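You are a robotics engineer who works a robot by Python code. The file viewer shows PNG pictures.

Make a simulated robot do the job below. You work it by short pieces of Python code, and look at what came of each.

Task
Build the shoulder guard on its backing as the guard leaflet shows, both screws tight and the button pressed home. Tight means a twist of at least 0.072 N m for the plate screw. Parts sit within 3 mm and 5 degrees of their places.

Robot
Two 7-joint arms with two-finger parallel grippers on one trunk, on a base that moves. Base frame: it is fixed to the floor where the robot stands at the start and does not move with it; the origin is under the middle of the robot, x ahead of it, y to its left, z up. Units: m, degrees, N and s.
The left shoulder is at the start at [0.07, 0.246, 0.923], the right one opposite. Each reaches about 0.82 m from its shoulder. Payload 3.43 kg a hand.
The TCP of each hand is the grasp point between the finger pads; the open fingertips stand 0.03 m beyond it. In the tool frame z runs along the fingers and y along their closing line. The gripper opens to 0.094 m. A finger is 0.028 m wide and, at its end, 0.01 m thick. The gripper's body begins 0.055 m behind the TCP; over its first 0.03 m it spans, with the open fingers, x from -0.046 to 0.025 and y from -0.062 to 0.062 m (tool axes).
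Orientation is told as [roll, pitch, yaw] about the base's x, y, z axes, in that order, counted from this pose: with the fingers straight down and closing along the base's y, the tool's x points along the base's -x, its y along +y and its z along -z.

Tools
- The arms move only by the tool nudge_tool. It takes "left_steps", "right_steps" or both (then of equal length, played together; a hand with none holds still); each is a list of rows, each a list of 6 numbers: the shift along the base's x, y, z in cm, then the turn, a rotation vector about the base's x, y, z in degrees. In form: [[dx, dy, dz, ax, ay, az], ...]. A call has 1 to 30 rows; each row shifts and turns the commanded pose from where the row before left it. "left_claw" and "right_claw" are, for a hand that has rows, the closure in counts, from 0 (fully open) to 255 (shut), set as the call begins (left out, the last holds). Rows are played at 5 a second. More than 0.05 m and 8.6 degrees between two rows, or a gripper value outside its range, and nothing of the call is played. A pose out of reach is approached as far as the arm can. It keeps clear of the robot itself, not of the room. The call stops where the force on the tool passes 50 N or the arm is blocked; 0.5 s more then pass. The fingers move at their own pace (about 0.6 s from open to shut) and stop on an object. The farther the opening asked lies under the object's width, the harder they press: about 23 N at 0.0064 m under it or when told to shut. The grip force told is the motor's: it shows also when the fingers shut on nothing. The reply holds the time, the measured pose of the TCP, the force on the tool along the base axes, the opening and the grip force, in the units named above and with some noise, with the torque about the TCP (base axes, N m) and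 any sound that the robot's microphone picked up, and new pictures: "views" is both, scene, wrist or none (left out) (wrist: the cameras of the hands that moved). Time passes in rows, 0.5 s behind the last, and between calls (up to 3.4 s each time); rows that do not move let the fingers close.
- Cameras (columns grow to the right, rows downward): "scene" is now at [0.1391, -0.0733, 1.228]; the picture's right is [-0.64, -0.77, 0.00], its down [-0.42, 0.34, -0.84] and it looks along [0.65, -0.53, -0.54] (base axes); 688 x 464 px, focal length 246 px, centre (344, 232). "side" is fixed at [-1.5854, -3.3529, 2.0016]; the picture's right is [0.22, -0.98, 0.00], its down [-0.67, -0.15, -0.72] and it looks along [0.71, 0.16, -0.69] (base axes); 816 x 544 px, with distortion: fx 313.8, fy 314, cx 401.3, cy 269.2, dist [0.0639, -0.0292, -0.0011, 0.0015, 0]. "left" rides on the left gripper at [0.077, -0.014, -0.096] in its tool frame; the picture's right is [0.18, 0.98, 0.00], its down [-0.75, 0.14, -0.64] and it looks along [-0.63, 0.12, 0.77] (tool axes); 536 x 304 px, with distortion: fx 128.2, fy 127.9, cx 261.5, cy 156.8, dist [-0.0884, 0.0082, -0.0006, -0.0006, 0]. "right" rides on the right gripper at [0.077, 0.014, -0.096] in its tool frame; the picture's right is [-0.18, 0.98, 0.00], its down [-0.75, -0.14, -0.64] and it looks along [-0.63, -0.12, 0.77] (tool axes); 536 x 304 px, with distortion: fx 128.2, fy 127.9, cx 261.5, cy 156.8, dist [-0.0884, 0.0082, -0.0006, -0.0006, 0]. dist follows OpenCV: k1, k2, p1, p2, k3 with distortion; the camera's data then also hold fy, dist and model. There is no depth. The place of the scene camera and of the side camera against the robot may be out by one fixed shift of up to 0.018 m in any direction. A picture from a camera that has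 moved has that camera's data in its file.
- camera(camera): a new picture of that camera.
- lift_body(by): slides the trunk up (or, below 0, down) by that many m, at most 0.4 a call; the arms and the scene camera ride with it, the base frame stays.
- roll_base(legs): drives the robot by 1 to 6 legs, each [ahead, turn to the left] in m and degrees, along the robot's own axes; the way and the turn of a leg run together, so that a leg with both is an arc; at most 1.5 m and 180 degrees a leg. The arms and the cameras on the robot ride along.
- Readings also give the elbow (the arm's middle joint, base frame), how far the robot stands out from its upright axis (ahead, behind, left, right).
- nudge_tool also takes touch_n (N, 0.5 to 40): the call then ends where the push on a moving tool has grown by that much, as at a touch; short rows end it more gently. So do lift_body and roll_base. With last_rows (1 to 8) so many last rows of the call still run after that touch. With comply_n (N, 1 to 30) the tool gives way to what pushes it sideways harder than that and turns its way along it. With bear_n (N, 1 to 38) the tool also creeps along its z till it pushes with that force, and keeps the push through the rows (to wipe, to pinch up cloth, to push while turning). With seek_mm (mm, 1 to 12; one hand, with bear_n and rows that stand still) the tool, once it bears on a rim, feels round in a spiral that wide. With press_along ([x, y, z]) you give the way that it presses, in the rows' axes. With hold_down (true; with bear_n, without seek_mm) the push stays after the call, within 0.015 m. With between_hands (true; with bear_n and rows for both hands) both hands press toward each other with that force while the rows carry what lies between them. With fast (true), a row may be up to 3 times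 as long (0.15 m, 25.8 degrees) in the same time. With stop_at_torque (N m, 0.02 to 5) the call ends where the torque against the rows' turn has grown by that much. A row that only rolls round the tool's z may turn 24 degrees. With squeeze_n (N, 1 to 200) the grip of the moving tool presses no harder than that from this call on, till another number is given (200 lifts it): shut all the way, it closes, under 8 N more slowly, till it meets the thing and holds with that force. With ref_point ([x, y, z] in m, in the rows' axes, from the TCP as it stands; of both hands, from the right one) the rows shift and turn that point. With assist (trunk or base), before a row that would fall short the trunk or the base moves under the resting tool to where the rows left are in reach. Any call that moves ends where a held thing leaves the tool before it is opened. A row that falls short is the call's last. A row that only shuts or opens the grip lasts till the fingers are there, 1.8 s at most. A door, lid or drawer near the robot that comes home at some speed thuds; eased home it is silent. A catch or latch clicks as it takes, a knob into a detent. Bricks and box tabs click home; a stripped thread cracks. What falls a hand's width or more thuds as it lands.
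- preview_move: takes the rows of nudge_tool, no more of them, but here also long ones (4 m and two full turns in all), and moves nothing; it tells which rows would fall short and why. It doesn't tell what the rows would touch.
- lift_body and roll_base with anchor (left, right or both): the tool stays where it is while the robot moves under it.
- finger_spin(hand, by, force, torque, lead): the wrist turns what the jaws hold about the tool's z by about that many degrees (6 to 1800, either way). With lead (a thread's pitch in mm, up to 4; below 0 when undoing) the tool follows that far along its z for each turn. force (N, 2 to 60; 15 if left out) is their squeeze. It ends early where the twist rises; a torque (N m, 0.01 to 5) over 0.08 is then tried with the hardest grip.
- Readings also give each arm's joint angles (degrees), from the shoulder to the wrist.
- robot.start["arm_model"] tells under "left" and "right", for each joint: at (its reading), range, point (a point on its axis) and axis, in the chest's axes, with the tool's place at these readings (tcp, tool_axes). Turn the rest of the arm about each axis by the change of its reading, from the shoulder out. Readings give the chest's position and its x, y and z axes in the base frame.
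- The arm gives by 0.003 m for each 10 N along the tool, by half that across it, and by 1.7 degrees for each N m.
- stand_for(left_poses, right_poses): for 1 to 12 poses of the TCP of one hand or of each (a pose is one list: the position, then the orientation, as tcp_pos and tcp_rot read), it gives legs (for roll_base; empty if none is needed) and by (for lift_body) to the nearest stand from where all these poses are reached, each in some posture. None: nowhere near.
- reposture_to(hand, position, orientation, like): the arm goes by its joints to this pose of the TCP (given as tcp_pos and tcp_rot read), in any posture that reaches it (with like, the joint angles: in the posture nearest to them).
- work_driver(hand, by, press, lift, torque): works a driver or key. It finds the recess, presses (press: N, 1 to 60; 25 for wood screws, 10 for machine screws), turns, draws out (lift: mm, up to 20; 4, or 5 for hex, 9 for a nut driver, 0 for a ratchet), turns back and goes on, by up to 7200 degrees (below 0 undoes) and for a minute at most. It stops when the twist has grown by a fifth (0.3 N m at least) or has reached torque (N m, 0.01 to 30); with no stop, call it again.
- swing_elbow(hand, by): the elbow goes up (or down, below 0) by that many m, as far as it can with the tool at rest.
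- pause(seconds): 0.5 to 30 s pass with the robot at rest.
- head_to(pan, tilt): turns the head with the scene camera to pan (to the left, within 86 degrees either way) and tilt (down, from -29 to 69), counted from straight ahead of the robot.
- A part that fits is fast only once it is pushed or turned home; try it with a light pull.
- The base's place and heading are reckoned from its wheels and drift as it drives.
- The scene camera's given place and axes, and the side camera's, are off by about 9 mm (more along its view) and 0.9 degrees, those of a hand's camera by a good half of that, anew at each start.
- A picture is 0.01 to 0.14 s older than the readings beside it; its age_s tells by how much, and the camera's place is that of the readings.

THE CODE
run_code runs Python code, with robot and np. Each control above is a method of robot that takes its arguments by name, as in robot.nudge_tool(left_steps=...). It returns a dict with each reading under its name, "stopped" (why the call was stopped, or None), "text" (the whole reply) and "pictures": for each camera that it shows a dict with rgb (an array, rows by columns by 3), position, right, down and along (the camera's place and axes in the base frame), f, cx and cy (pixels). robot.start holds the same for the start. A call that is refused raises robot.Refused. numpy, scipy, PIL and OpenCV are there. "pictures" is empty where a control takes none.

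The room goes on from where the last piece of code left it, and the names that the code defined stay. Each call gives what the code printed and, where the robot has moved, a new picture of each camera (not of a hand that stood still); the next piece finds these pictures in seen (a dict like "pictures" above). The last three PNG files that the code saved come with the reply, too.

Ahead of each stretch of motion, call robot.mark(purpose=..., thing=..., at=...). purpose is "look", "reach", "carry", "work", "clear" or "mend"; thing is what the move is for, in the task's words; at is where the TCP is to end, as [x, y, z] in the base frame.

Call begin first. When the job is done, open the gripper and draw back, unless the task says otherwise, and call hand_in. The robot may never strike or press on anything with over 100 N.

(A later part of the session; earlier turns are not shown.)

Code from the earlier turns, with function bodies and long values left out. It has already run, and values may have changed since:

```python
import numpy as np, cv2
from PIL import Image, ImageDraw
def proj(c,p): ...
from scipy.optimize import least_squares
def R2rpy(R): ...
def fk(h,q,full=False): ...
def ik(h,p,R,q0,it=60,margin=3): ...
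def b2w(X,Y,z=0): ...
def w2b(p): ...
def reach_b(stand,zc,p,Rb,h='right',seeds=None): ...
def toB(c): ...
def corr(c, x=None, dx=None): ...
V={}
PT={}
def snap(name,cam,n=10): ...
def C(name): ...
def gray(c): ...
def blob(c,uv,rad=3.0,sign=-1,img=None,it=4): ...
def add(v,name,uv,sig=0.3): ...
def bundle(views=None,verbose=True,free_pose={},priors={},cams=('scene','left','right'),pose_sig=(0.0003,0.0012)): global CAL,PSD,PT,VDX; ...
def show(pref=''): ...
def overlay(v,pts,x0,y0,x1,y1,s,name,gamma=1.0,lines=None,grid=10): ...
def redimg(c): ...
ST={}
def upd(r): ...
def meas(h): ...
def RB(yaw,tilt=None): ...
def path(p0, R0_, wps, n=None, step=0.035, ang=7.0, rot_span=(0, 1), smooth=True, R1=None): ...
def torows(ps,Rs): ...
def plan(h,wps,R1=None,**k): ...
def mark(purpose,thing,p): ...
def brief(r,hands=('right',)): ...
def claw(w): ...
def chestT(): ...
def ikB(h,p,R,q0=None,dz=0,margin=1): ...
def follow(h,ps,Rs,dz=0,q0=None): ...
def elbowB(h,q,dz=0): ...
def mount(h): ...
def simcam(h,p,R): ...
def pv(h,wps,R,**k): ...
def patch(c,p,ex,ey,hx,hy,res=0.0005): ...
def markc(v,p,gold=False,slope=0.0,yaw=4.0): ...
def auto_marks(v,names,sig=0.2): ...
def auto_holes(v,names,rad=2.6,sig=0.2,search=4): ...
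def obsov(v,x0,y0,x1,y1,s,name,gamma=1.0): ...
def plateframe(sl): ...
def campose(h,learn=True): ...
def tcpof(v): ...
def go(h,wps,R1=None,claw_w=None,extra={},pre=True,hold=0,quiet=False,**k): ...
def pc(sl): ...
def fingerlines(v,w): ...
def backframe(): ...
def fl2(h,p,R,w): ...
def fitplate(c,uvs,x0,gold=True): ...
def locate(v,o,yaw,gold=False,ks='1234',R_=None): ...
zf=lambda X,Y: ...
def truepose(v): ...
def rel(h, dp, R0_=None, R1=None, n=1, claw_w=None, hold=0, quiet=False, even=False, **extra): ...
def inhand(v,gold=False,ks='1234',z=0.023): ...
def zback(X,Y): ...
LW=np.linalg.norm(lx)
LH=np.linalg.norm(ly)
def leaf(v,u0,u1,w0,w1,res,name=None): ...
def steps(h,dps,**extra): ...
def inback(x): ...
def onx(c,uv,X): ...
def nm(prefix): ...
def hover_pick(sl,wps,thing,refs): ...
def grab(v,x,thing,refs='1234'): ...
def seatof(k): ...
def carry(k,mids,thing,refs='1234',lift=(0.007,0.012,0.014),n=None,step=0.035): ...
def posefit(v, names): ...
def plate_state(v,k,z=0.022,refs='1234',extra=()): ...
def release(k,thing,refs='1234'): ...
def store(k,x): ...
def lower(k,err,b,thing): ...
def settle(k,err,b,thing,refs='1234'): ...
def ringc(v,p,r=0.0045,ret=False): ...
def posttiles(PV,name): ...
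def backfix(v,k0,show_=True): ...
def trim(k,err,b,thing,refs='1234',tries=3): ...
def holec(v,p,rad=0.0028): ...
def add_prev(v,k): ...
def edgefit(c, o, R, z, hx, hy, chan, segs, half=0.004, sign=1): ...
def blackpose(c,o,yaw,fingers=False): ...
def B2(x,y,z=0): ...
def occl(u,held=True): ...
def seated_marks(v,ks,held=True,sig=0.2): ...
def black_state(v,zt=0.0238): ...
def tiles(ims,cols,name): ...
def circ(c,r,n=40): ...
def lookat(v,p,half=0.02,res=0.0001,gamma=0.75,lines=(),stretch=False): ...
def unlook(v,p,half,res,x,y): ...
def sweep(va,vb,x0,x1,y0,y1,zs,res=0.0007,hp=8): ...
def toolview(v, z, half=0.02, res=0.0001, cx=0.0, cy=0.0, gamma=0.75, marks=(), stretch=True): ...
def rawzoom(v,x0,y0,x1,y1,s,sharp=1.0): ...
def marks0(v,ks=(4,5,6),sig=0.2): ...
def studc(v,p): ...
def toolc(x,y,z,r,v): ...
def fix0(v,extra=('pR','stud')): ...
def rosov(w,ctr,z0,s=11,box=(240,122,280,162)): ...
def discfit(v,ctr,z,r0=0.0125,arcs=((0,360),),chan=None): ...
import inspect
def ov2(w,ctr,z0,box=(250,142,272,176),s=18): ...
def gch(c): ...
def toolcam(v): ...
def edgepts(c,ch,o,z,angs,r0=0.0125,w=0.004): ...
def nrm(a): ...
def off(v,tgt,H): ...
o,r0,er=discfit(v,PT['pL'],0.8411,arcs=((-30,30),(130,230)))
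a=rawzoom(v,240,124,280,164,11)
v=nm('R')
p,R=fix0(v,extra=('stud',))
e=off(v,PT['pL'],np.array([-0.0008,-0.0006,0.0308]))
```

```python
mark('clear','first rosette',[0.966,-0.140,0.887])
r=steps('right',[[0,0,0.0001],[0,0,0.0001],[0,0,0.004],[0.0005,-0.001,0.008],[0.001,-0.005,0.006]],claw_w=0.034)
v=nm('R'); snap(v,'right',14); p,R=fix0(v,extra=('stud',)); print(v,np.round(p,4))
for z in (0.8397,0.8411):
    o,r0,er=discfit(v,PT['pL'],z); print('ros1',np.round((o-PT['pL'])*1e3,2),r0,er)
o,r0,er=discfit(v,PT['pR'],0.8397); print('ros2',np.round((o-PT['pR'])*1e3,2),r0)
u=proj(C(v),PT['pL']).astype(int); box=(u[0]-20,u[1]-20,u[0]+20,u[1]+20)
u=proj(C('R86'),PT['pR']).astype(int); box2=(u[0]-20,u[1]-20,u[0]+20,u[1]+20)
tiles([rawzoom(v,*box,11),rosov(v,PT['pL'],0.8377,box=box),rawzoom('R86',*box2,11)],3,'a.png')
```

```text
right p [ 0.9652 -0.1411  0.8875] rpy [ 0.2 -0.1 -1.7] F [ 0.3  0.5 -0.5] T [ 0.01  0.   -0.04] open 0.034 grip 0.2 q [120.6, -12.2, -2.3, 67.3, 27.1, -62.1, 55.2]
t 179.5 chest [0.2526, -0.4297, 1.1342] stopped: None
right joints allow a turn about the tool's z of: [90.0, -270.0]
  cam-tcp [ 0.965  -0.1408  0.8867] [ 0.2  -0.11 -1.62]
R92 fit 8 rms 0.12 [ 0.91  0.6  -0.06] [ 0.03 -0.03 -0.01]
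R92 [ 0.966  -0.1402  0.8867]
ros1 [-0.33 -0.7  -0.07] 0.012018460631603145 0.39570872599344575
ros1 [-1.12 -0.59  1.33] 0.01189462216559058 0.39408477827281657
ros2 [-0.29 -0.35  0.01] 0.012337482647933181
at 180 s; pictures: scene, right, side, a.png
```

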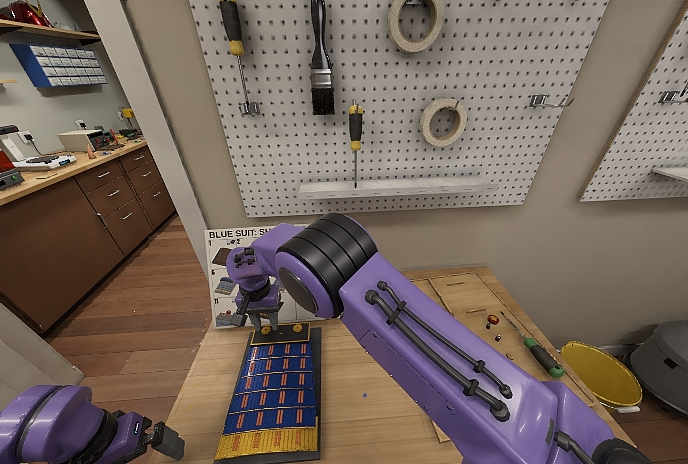

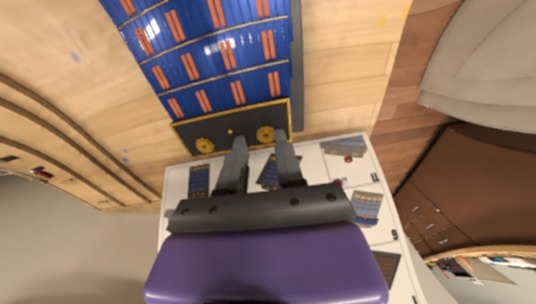

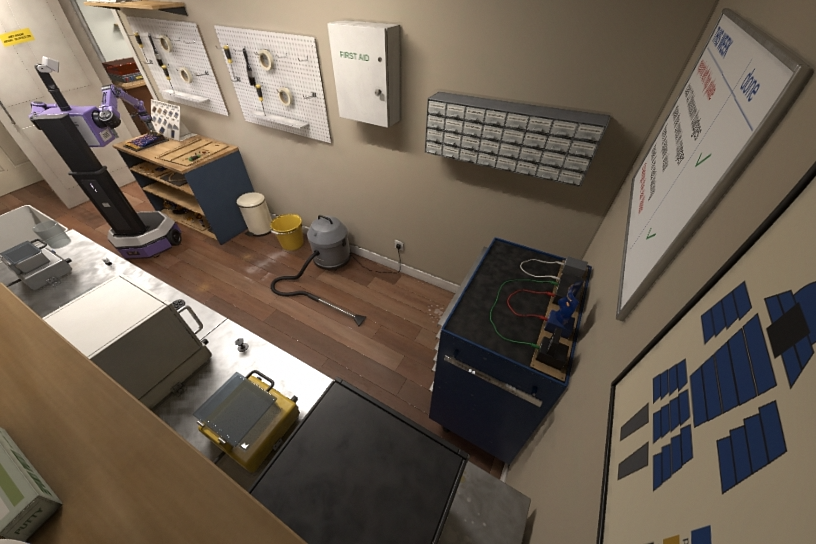

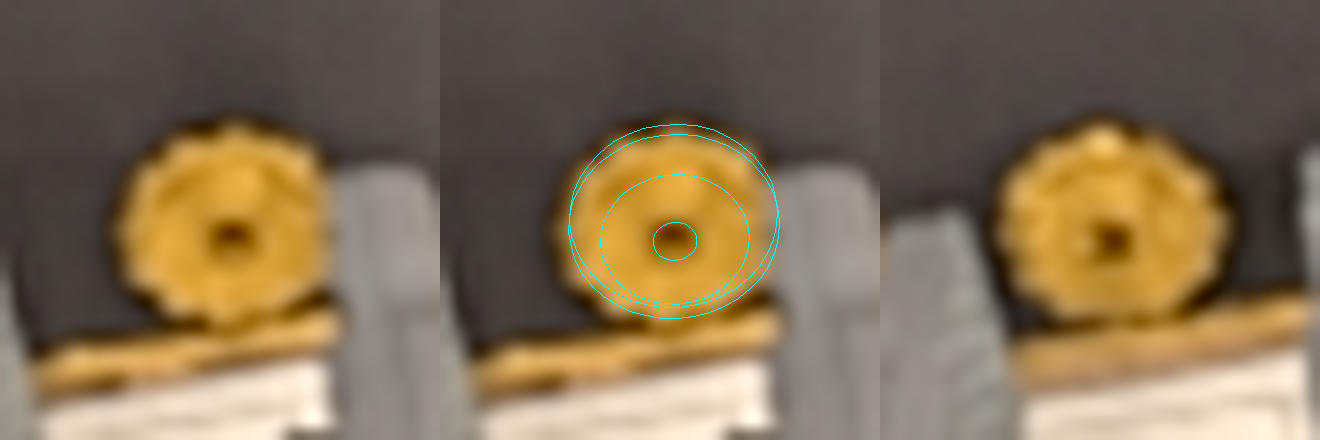

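```python
sN=np.array([0.905,-0.776,0.803]); sF=np.array([0.9448,-0.7725,0.803])
ims=[]
for w in ('R78','R79','R80','R81'):
    for s in (sF,sN): ims.append(lookat(w,s-[0,0,0.006],0.016,0.0001,stretch=True))
tiles(ims,4,'a.png')
print([ (k,np.round(tcpof(k)[0],3)) for k in V if k.startswith('R') and k[1:].isdigit() and tcpof(k)[0][1]<-0.6 and int(k[1:])>50])
im=leaf('R83',0,LW,0,LH,0.0004,'b.png')
```

```text
[('R54', array([ 1.071, -0.787,  0.848])), ('R55', array([ 1.066, -0.782,  0.831])), ('R60', array([ 0.813, -0.782,  0.838])), ('R61', array([ 0.811, -0.784,  0.821])), ('R62', array([ 0.813, -0.784,  0.822])), ('R63', array([ 0.812, -0.784,  0.841])), ('R64', array([ 0.812, -0.784,  0.841])), ('R78', array([ 1.046, -0.84 ,  0.924])), ('R79', array([ 1.046, -0.839,  0.855])), ('R80', array([ 1.059, -0.846,  0.823])), ('R81', array([ 1.058, -0.848,  0.817])), ('R82', array([ 1.058, -0.848,  0.817]))]
at 180 s; pictures: a.png, b.png
```

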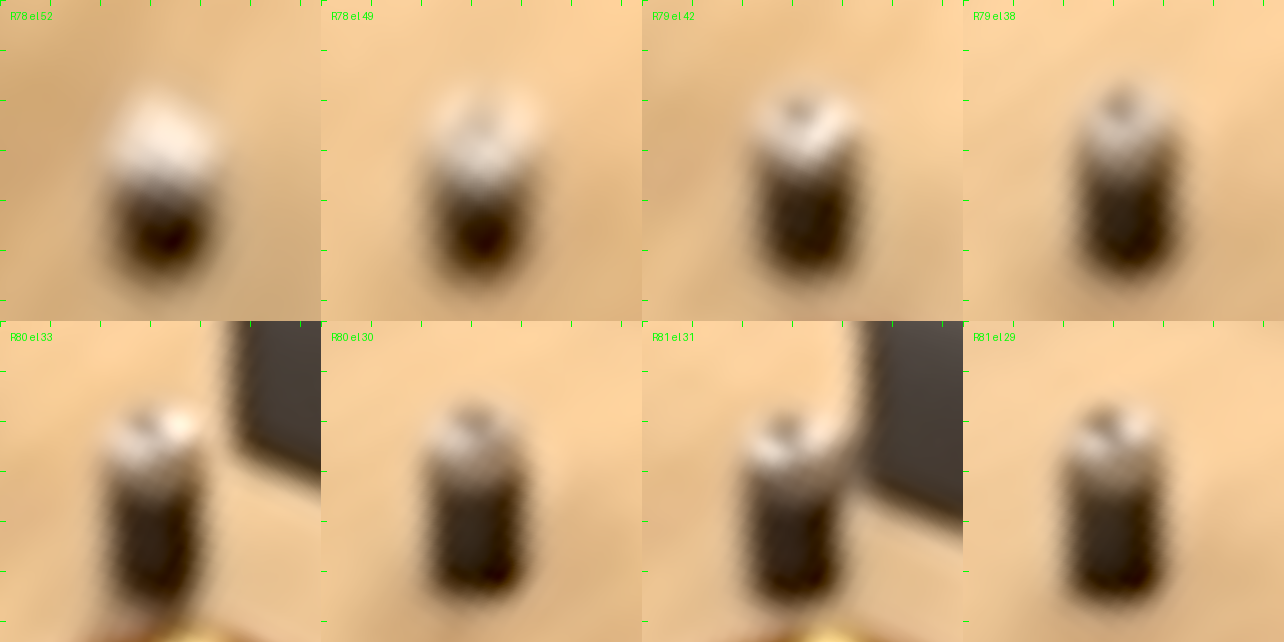

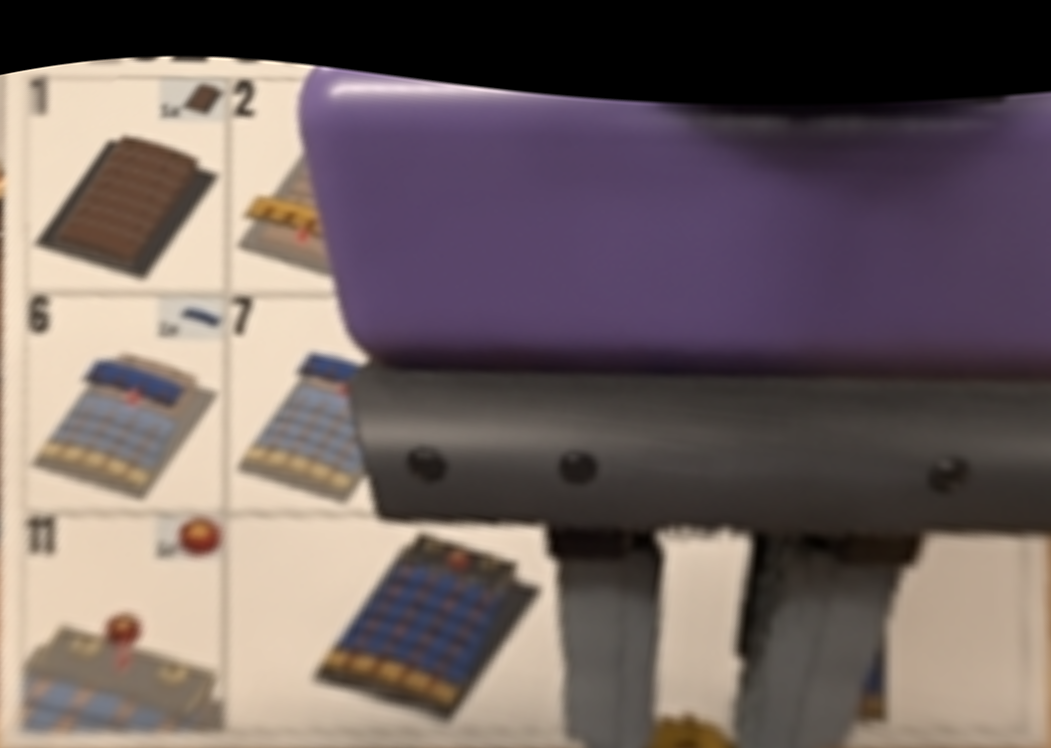

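```python
import os
print(LW,LH)
res=[]
for k in V:
    try:
        im=leaf(k,LW*0.58,LW,LH*0.25,LH*0.72,0.0005,'t.png')
    except Exception as ex:
        continue
    a=np.asarray(Image.open('t.png').convert('RGB')).astype(float)
    white=(a.min(-1)>130).mean(); g=cv2.cvtColor(a.astype(np.uint8),cv2.COLOR_RGB2GRAY); sh=cv2.Laplacian(cv2.GaussianBlur(g,(0,0),1.0),cv2.CV_32F).std()
    res.append((round(white,2),round(float(sh),2),k))
res=[x for x in res if x[0]>0.5]; res.sort(key=lambda x:-x[1]); print(res[:12])
ims=[]
for w_,s_,k in res[:4]:
    leaf(k,LW*0.58,LW,LH*0.25,LH*0.72,0.0003,'t.png'); ims.append(Image.open('t.png').convert('RGB').copy())
os.remove('t.png')
tiles(ims,2,'a.png')
```

```text
0.42020511626839435 0.2988036538063704
[(np.float64(0.6), 4.22, 'S1'), (np.float64(0.62), 3.6, 'S7'), (np.float64(0.61), 3.54, 'S10'), (np.float64(0.61), 3.53, 'S4'), (np.float64(0.6), 3.52, 'S2'), (np.float64(0.6), 3.52, 'S3'), (np.float64(0.61), 3.48, 'S60'), (np.float64(0.6), 3.47, 'S53'), (np.float64(0.53), 3.26, 'R58'), (np.float64(0.54), 2.94, 'R57'), (np.float64(0.55), 2.75, 'R56'), (np.float64(0.54), 2.49, 'R59')]
at 180 s; pictures: a.png
```

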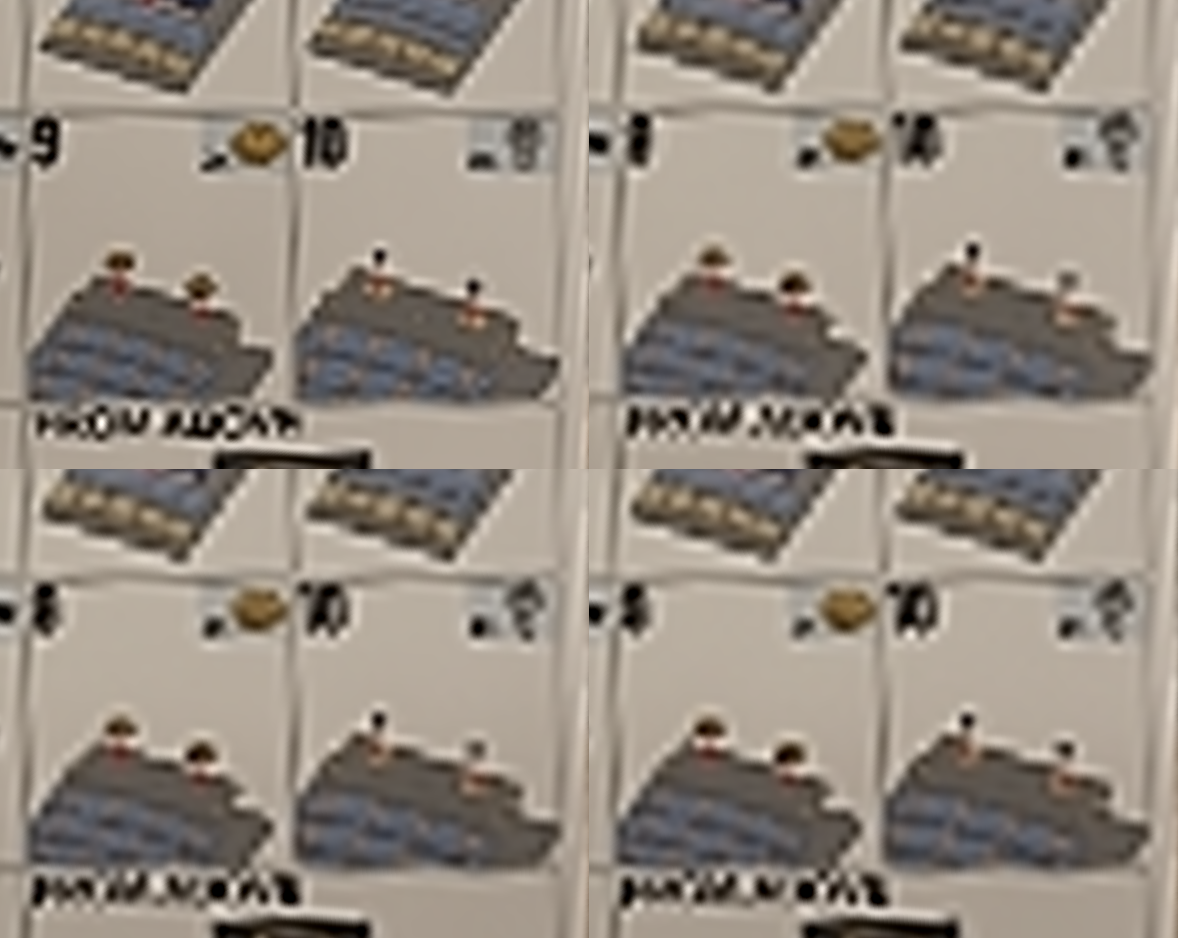

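```python
mark('reach','first screw',[0.9448,-0.7720,0.8315])
r=go('right',[[0.962,-0.22,0.905],[0.95,-0.45,0.905],[0.945,-0.70,0.885],[0.9448,-0.7720,0.862]],RB(0),claw_w=0.024,hold=1)
v=nm('R'); snap(v,'right',14); p,R=tcpof(v); print(v,np.round(p,4),np.round(R2rpy(R),2))
tiles([rawzoom(v,235,95,285,145,9),lookat(v,sF-[0,0,0.006],0.0225,0.0001,stretch=True),lookat(v,sN-[0,0,0.006],0.0225,0.0001,stretch=True)],3,'a.png')
```

```text
right p [ 0.9438 -0.7721  0.8628] rpy [0.  0.3 0.1] F [-0.5  0.4  0.3] T [-0.   -0.02 -0.02] open 0.0239 grip 0.0 q [156.3, 45.4, -57.4, 92.5, 9.9, -43.8, -21.5]
t 184.8 chest [0.2525, -0.4317, 1.1357] stopped: None
right joints allow a turn about the tool's z of: [220.0, -160.0]
  cam-tcp [ 0.9448 -0.7731  0.8624] [-0.02  0.35 -0.02] err mm [-0.  -1.1  0.4]
R93 [ 0.9448 -0.7731  0.8624] [-0.02  0.35 -0.02]
at 185 s; pictures: scene, right, side, a.png
```

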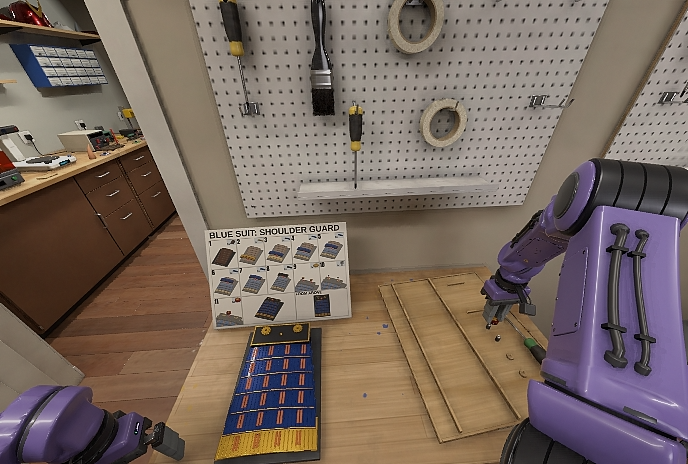

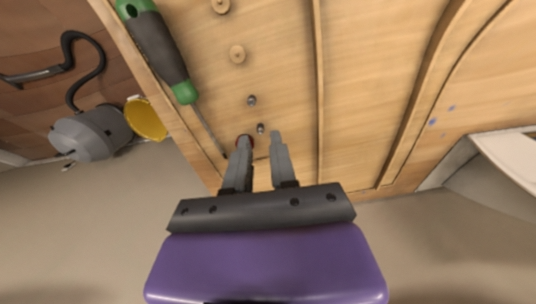

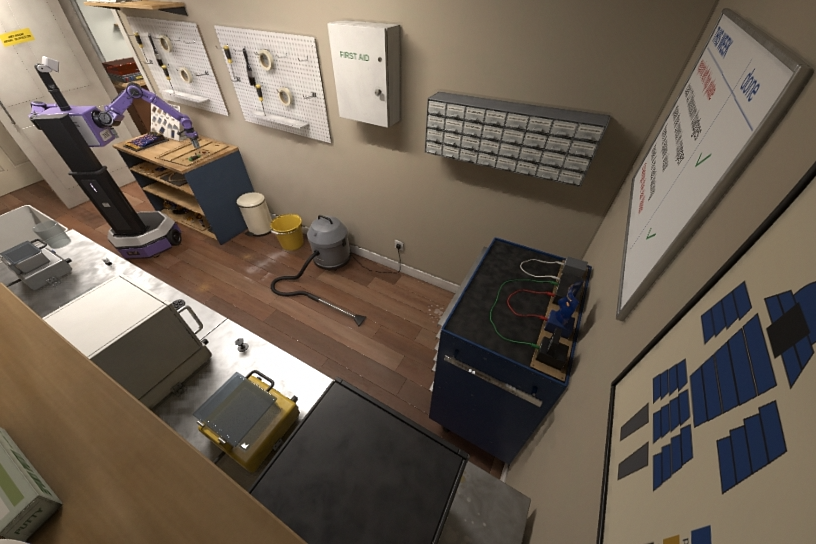

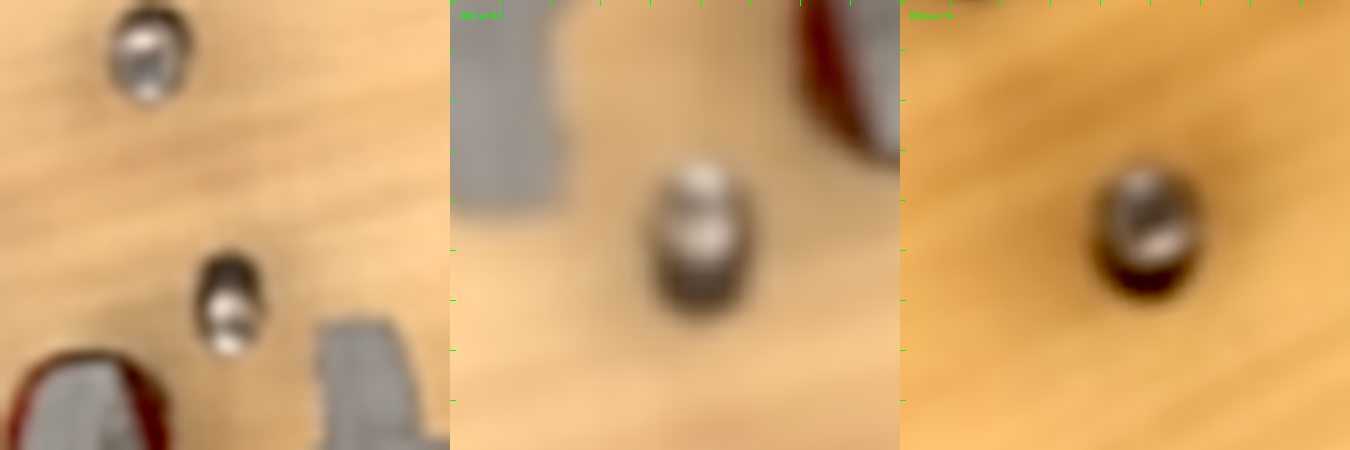

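```python
v93=v
vs_=['R60','R63','R78','R79','R80','R81','R93']
for k in vs_: print(k,np.round(tcpof(k)[0],4),np.round(R2rpy(tcpof(k)[1]),1))
G={'sF':[0.9448,-0.7725,0.8035],'sN':[0.905,-0.776,0.8035],'t1':[0.855,-0.780,0.792],'t2':[0.811,-0.784,0.792],'t3':[0.766,-0.787,0.792],'btn':[0.966,-0.801,0.798],'dtip':[0.991,-0.842,0.793]}
ims=[]
for k in vs_:
    for n in G:
        try: ims.append(lookat(k,G[n],0.018,0.0002,stretch=True))
        except Exception as ex: ims.append(Image.new('RGB',(181,181)))
tiles(ims,7,'a.png')
```

```text
R60 [ 0.8126 -0.7824  0.8381] [-0.2  0.1  3.7]
R63 [ 0.8117 -0.7844  0.8413] [ 0.3 -0.1  4.2]
R78 [ 1.0456 -0.8396  0.9236] [-0.4 -0.  94.3]
R79 [ 1.0461 -0.8385  0.8549] [-0.4  0.2 94.1]
R80 [ 1.059  -0.8464  0.8233] [-0.5 -0.5 94.3]
R81 [ 1.0583 -0.8476  0.817 ] [-0.1 -1.  94.3]
R93 [ 0.9448 -0.7731  0.8624] [-0.   0.4 -0. ]
at 185 s; pictures: a.png
```

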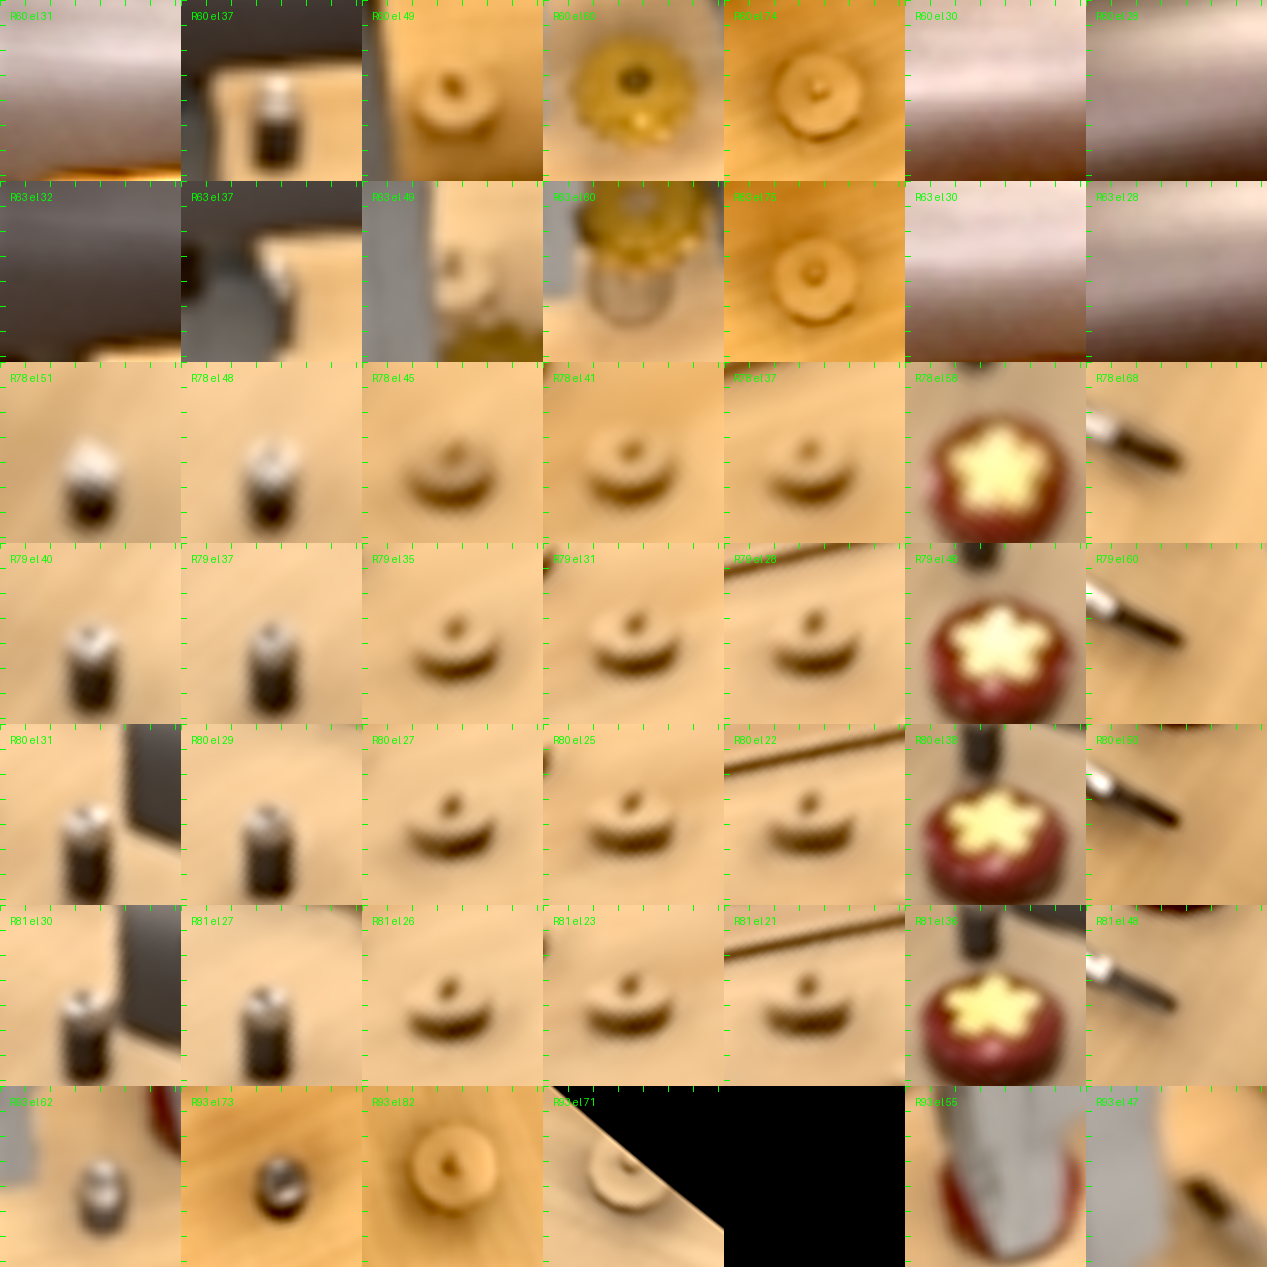

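```python
def lk(v,p,half=0.02,res=0.0001):
    c=C(v) if isinstance(v,str) else v; p=np.array(p,float); d=p-c['position']; D=np.linalg.norm(d); d/=D
    rt=np.cross(d,[0,0,1.]); rt/=np.linalg.norm(rt); up=np.cross(rt,d)
    im,A,B,ok=patch(c,p,-up,rt,half,half,res); return im,rt,up,d
def cross(f,th,i0,step):
    i=i0
    while 0<i<len(f)-1 and (f[i]-th)*(f[i0]-th)>0: i+=step
    return i-step*(f[i]-th)/(f[i]-f[i-step]+1e-9)
def sleeve(v,xy,z=0.793):
    p=np.r_[xy[:2],z]; im,rt,up,d=lk(v,p); g=im.mean(-1); n=g.shape[0]//2
    el=np.arcsin(-d[2]); r0=int(n+0.005*np.sin(el)/0.0001)
    col=g[:,n-15:n+16].mean(1); k=r0-40+np.argmin(col[r0-40:r0+50]); dark=col[k]
    row=g[k-15:k-5].mean(0); bg=(row[n-110:n-90].mean()+row[n+90:n+110].mean())/2; th=(dark+bg)/2
    a,b=cross(row,th,n,-1),cross(row,th,n,1); u=((a+b)/2-n)*1e-4; w=(b-a)*1e-4
    col=g[:,int((a+b)/2)-15:int((a+b)/2)+16].mean(1); bot=cross(col,th,k,1); top=cross(col,dark+0.35*(bg-dark),k,-1)
    return dict(p=p,rt=rt,up=up,el=el,u=u,w=w,bot=-(bot-n)*1e-4,top=-(top-n)*1e-4)
for n,views in (('sF',['R78','R79','R80','R81','R93']),('sN',['R60','R78','R79','R80','R81','R93'])):
    S=[sleeve(k,G[n]) for k in views]
    for k,s in zip(views,S): print(n,k,'el %.0f u %.2f w %.1f bot %.2f top %.2f  h %.1f'%(np.degrees(s['el']),s['u']*1e3,s['w']*1e3,s['bot']*1e3,s['top']*1e3,(s['top']-s['bot'])/np.cos(s['el'])*1e3))
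    def rs(x):
        o=[]
        for k,s in zip(views,S):
            q=np.array([x[0],x[1],x[2]])-s['p']; o.append((q@s['rt']-s['u'])*1e3)
            if not(n=='sF' and k in('R80','R81')): o.append((q@s['up']-0.005*np.sin(s['el'])-s['bot'])*1e3)
        return o
    r_=least_squares(rs,np.r_[G[n][:2],0.7865],x_scale=1e-3); print(n,np.round(r_.x,4),np.round(r_.fun,2))
```

```text
sF R78 el 52 u 0.38 w 9.5 bot -9.65 top -1.59  h 13.2
sF R79 el 42 u 0.53 w 9.7 bot -9.31 top 1.38  h 14.5
sF R80 el 34 u -0.47 w 9.4 bot -13.11 top 2.59  h 18.9
sF R81 el 32 u -0.61 w 9.5 bot -9.79 top 2.69  h 14.7
sF R93 el 63 u 2.59 w 10.4 bot -7.78 top -1.97  h 13.0
sF [ 0.9454 -0.7741  0.7858] [-0.72 -0.02 -0.88 -0.49  0.07  0.22 -1.13  0.84]
sN R60 el 39 u 0.94 w 9.0 bot -8.12 top 1.34  h 12.2
sN R78 el 49 u 0.05 w 9.1 bot -9.67 top -1.12  h 13.1
sN R79 el 39 u 0.59 w 9.9 bot -9.22 top 1.70  h 14.1
sN R80 el 31 u -0.28 w 9.7 bot -8.69 top 3.03  h 13.7
sN R81 el 29 u -0.65 w 9.7 bot -9.18 top 2.71  h 13.6
sN R93 el 74 u 1.92 w 10.1 bot -6.64 top -2.98  h 13.6
sN [ 0.9054 -0.777   0.786 ] [ 0.08 -0.2  -0.41  0.49 -0.96 -0.06 -0.1  -0.46  0.27  0.09 -1.15  0.73]
at 185 s; pictures: none, as the robot has not moved
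```

```python
D=np.array([0.9449,-0.7744,0.8320])-p
d=[[D[0]*0.6,D[1]*0.6,D[2]*0.3,0,-0.2,0],[D[0]*0.4,D[1]*0.4,D[2]*0.4,0,-0.1,0],[0,0,D[2]*0.22],[0,0,D[2]*0.08],[0,0,0]]
r=steps('right',d,claw_w=0.019)
v=nm('R'); snap(v,'right',16); p,R=tcpof(v); print(v,np.round(p,4),np.round(R2rpy(R),2))
for n in ('sF','sN'):
    s=sleeve(v,G[n]); print(n,'el %.0f u %.2f w %.1f bot %.2f top %.2f  h %.1f'%(np.degrees(s['el']),s['u']*1e3,s['w']*1e3,s['bot']*1e3,s['top']*1e3,(s['top']-s['bot'])/np.cos(s['el'])*1e3))
tiles([rawzoom(v,245,128,277,160,14),toolview(v,p[2]-0.8035,0.015,0.000067)],2,'a.png')
```

```text
right p [ 0.9451 -0.7727  0.8309] rpy [-0.1 -0.2 -0. ] F [-0.6  0.  -0.1] T [ 0.01  0.   -0.01] open 0.0192 grip 0.0 q [153.1, 49.5, -55.0, 90.8, 8.4, -40.0, -22.5]
t 186.0 chest [0.2525, -0.4319, 1.1357] stopped: None
right joints allow a turn about the tool's z of: [220.0, -160.0]
  cam-tcp [ 0.9455 -0.7735  0.8319] [-0.09 -0.17  0.03]
R94 [ 0.9455 -0.7735  0.8319] [-0.09 -0.17  0.03]
sF el 58 u 1.19 w 10.0 bot -7.42 top -0.72  h 12.8
sN el 71 u 0.85 w 9.6 bot -6.52 top -2.00  h 13.9
at 186 s; pictures: scene, right, side, a.png
```

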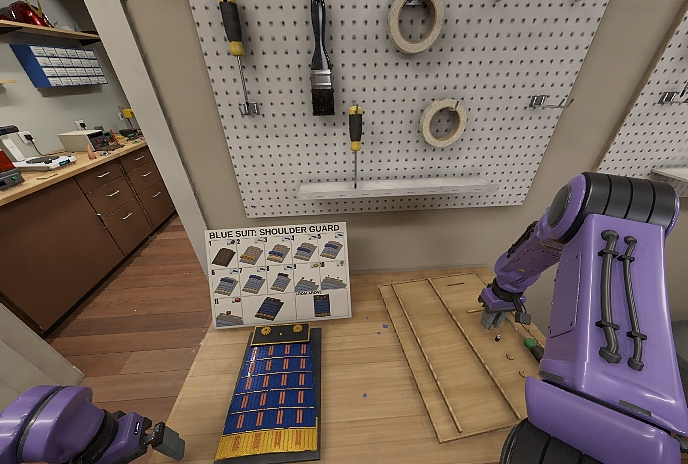

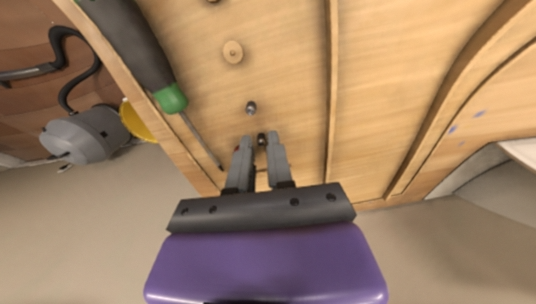

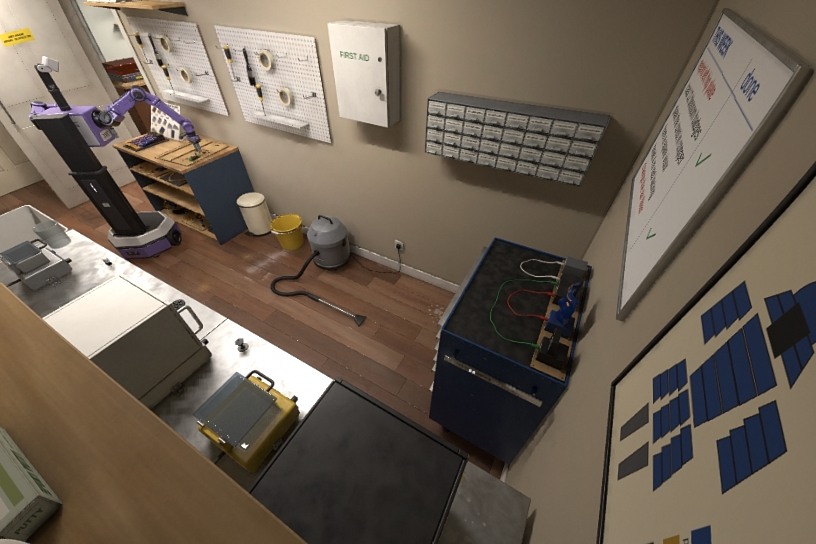

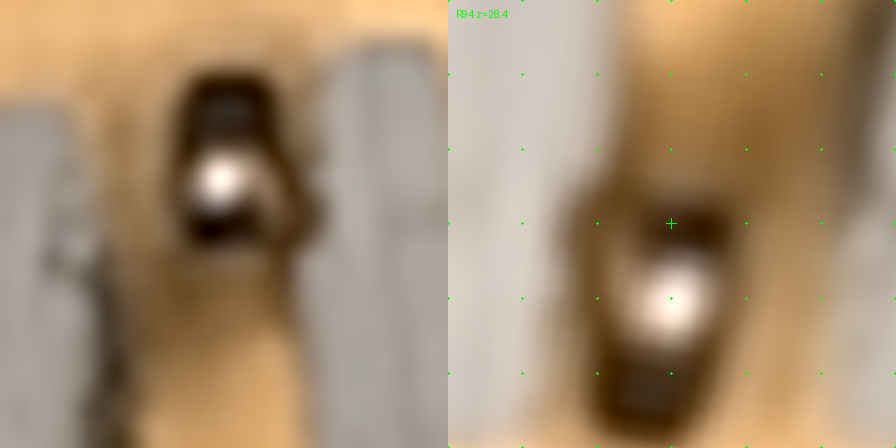

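```python
r=steps('right',[[0,0,0]],claw_w=0)
v=nm('R'); snap(v,'right',16); v95=v
tiles([rawzoom('R94',245,128,277,160,14),rawzoom(v,245,128,277,160,14)],2,'a.png')
op=ST['right_opening']; print(op)
```

```text
right p [ 0.9453 -0.7727  0.8308] rpy [-0.1 -0.2 -0. ] F [0.9 0.2 0.6] T [-0.01 -0.01  0.03] open 0.0082 grip 23.5 q [153.1, 49.5, -54.9, 90.7, 8.4, -40.1, -22.5]
t 186.5 chest [0.2524, -0.4318, 1.1357] stopped: None
right joints allow a turn about the tool's z of: [220.0, -160.0]
  cam-tcp [ 0.9458 -0.7735  0.8318] [-0.08 -0.16  0.04]
0.0082
at 187 s; pictures: scene, right, side, a.png
```

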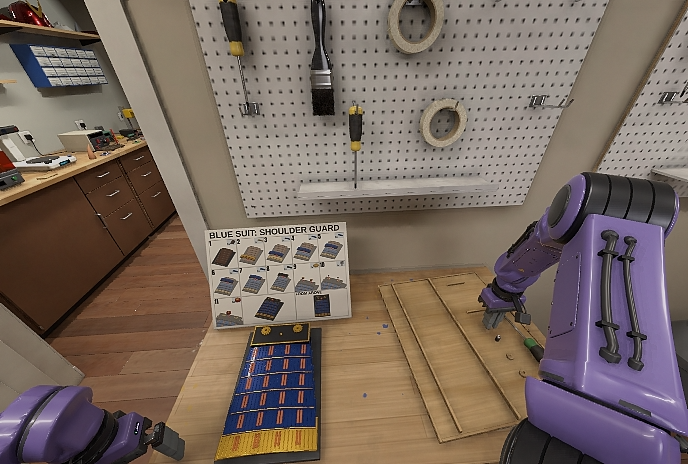

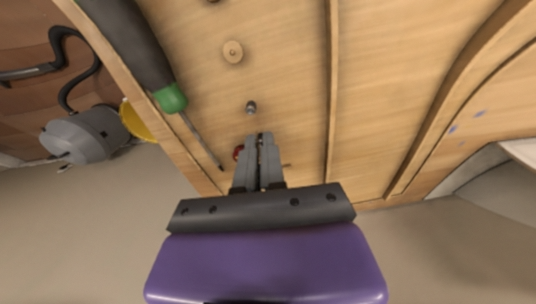

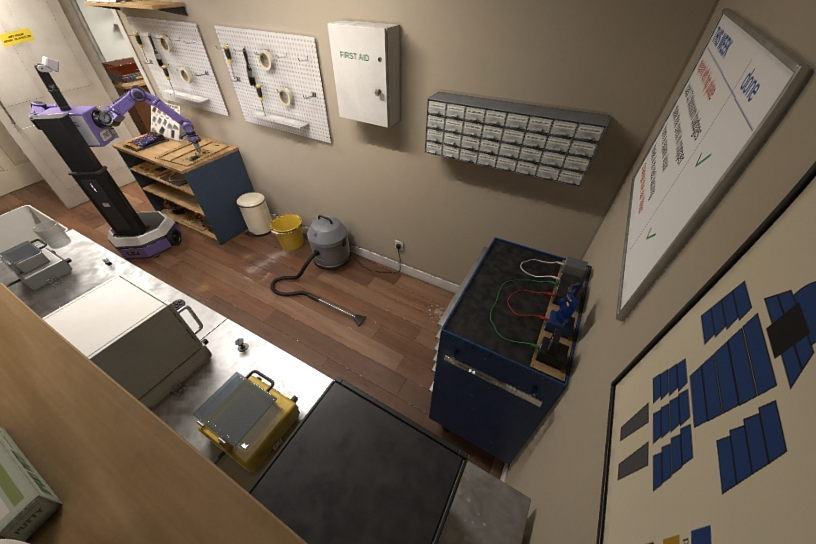

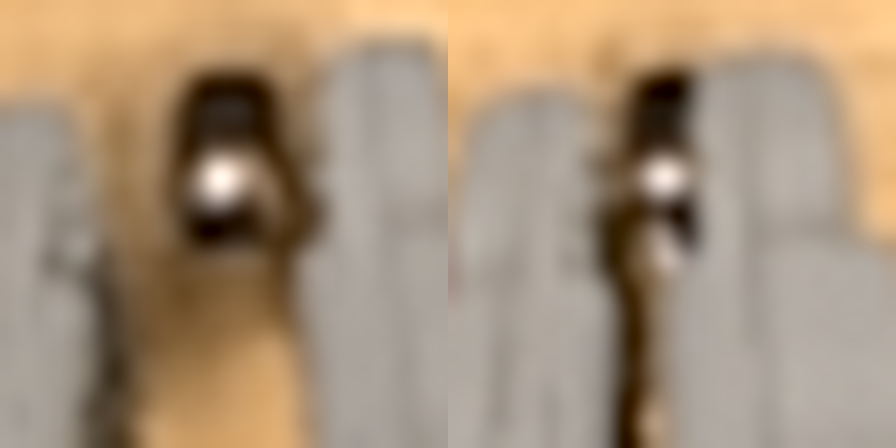

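```python
mark('carry','first screw',[0.9634,-0.2188,0.882])
r=steps('right',[[0,0,0.001],[0,0,0.002],[0,0,0.004],[0,0,0.005],[0,0,0.005],[0,0,0.005],[0,0,0.004]],touch_n=5)
v=nm('R'); snap(v,'right',16); p,R=tcpof(v)
tiles([rawzoom(v95,245,122,277,154,14),rawzoom(v,245,122,277,154,14)],2,'a.png')
vs2=nm('S'); snap(vs2,'scene',12)
lookat(vs2,[0.945,-0.774,0.815],0.04,0.00015,stretch=True).save('b.png')
```

```text
right p [ 0.9447 -0.7722  0.8583] rpy [-0.1 -0.2 -0. ] F [-0.9 -0.5  0. ] T [ 0.01 -0.03  0.01] open 0.0082 grip 23.3 q [156.2, 45.9, -57.3, 92.6, 9.7, -42.6, -22.1]
t 188.4 chest [0.2524, -0.4317, 1.1357] stopped: None
right joints allow a turn about the tool's z of: [220.0, -160.0]
  cam-tcp [ 0.9447 -0.7715  0.8577] [-0.17 -0.18 -0.  ]
at 188 s; pictures: scene, right, side, a.png, b.png
```

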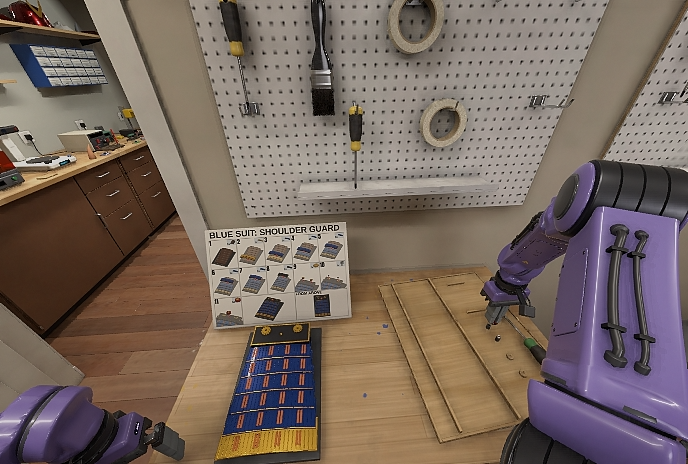

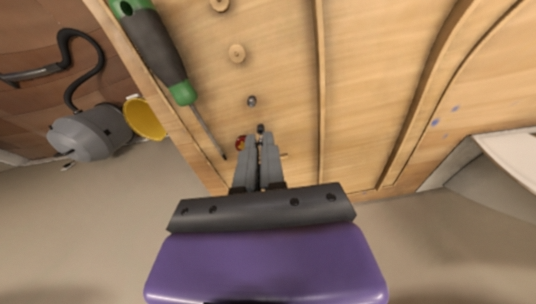

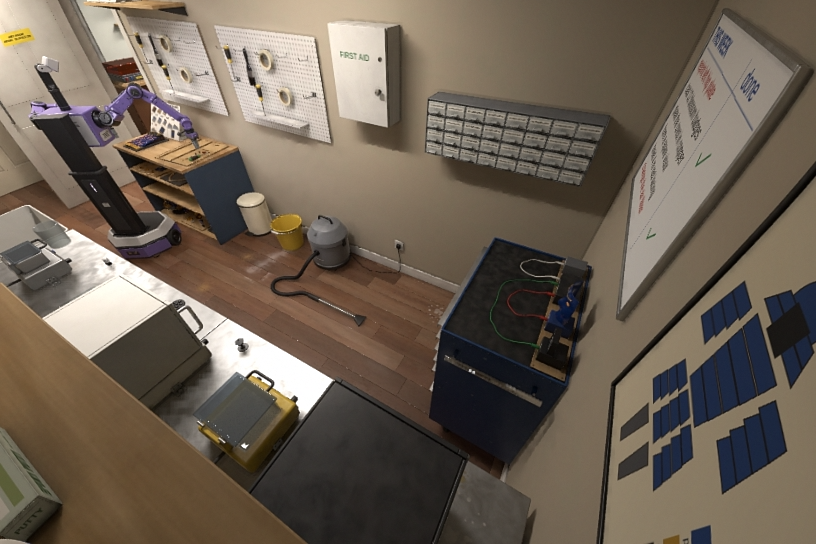

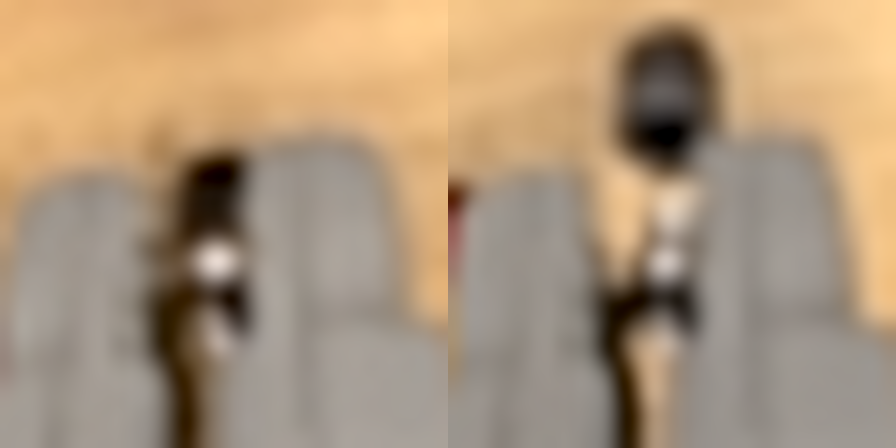

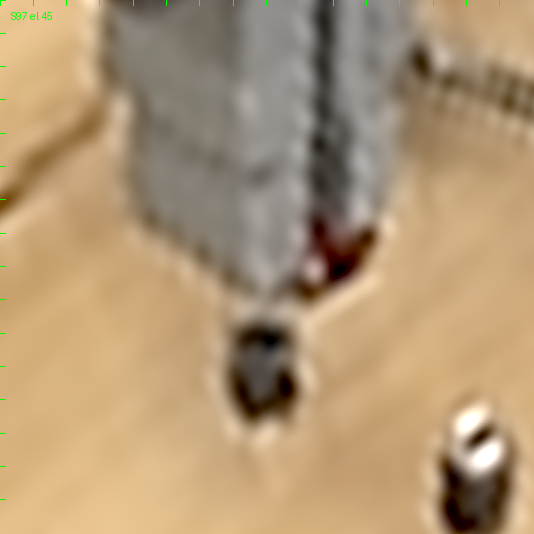

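```python
v96=v
SH=np.array([0.0004,-0.0006,0.0308])
tg=PT['pR']+np.array([-0.0001,-0.0003,0])
tcp=tg-RB(88.6)@SH; tcp[2]=0.905; print(np.round(tcp,4))
r=go('right',[[0.946,-0.74,0.89],[0.955,-0.55,0.92],[0.961,-0.33,0.92],tcp],RB(88.6),rot_span=(0.05,0.9),hold=1)
v=nm('R'); snap(v,'right',16); p,R=tcpof(v); print(v,np.round(p,4),np.round(R2rpy(R),2))
rawzoom(v,236,110,286,160,12).save('a.png')
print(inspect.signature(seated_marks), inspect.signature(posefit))
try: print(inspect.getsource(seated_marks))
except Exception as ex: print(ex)
```

```text
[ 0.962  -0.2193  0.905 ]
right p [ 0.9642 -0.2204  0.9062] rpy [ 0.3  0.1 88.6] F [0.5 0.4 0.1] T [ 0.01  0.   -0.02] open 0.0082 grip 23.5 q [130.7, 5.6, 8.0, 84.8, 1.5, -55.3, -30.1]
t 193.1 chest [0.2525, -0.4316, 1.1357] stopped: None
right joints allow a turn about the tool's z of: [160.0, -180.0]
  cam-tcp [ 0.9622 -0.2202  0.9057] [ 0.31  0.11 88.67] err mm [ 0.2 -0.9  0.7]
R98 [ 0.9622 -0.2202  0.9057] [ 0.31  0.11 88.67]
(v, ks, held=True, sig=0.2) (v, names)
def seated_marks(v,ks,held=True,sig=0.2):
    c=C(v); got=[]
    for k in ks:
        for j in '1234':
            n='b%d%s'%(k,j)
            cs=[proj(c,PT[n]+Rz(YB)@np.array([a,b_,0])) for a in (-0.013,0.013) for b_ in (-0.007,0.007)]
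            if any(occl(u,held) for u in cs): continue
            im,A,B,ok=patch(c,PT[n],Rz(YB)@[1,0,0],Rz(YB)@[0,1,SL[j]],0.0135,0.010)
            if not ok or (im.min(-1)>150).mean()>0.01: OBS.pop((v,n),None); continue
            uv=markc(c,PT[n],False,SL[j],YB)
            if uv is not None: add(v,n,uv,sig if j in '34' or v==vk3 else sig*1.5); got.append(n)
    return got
at 193 s; pictures: scene, right, side, a.png
```

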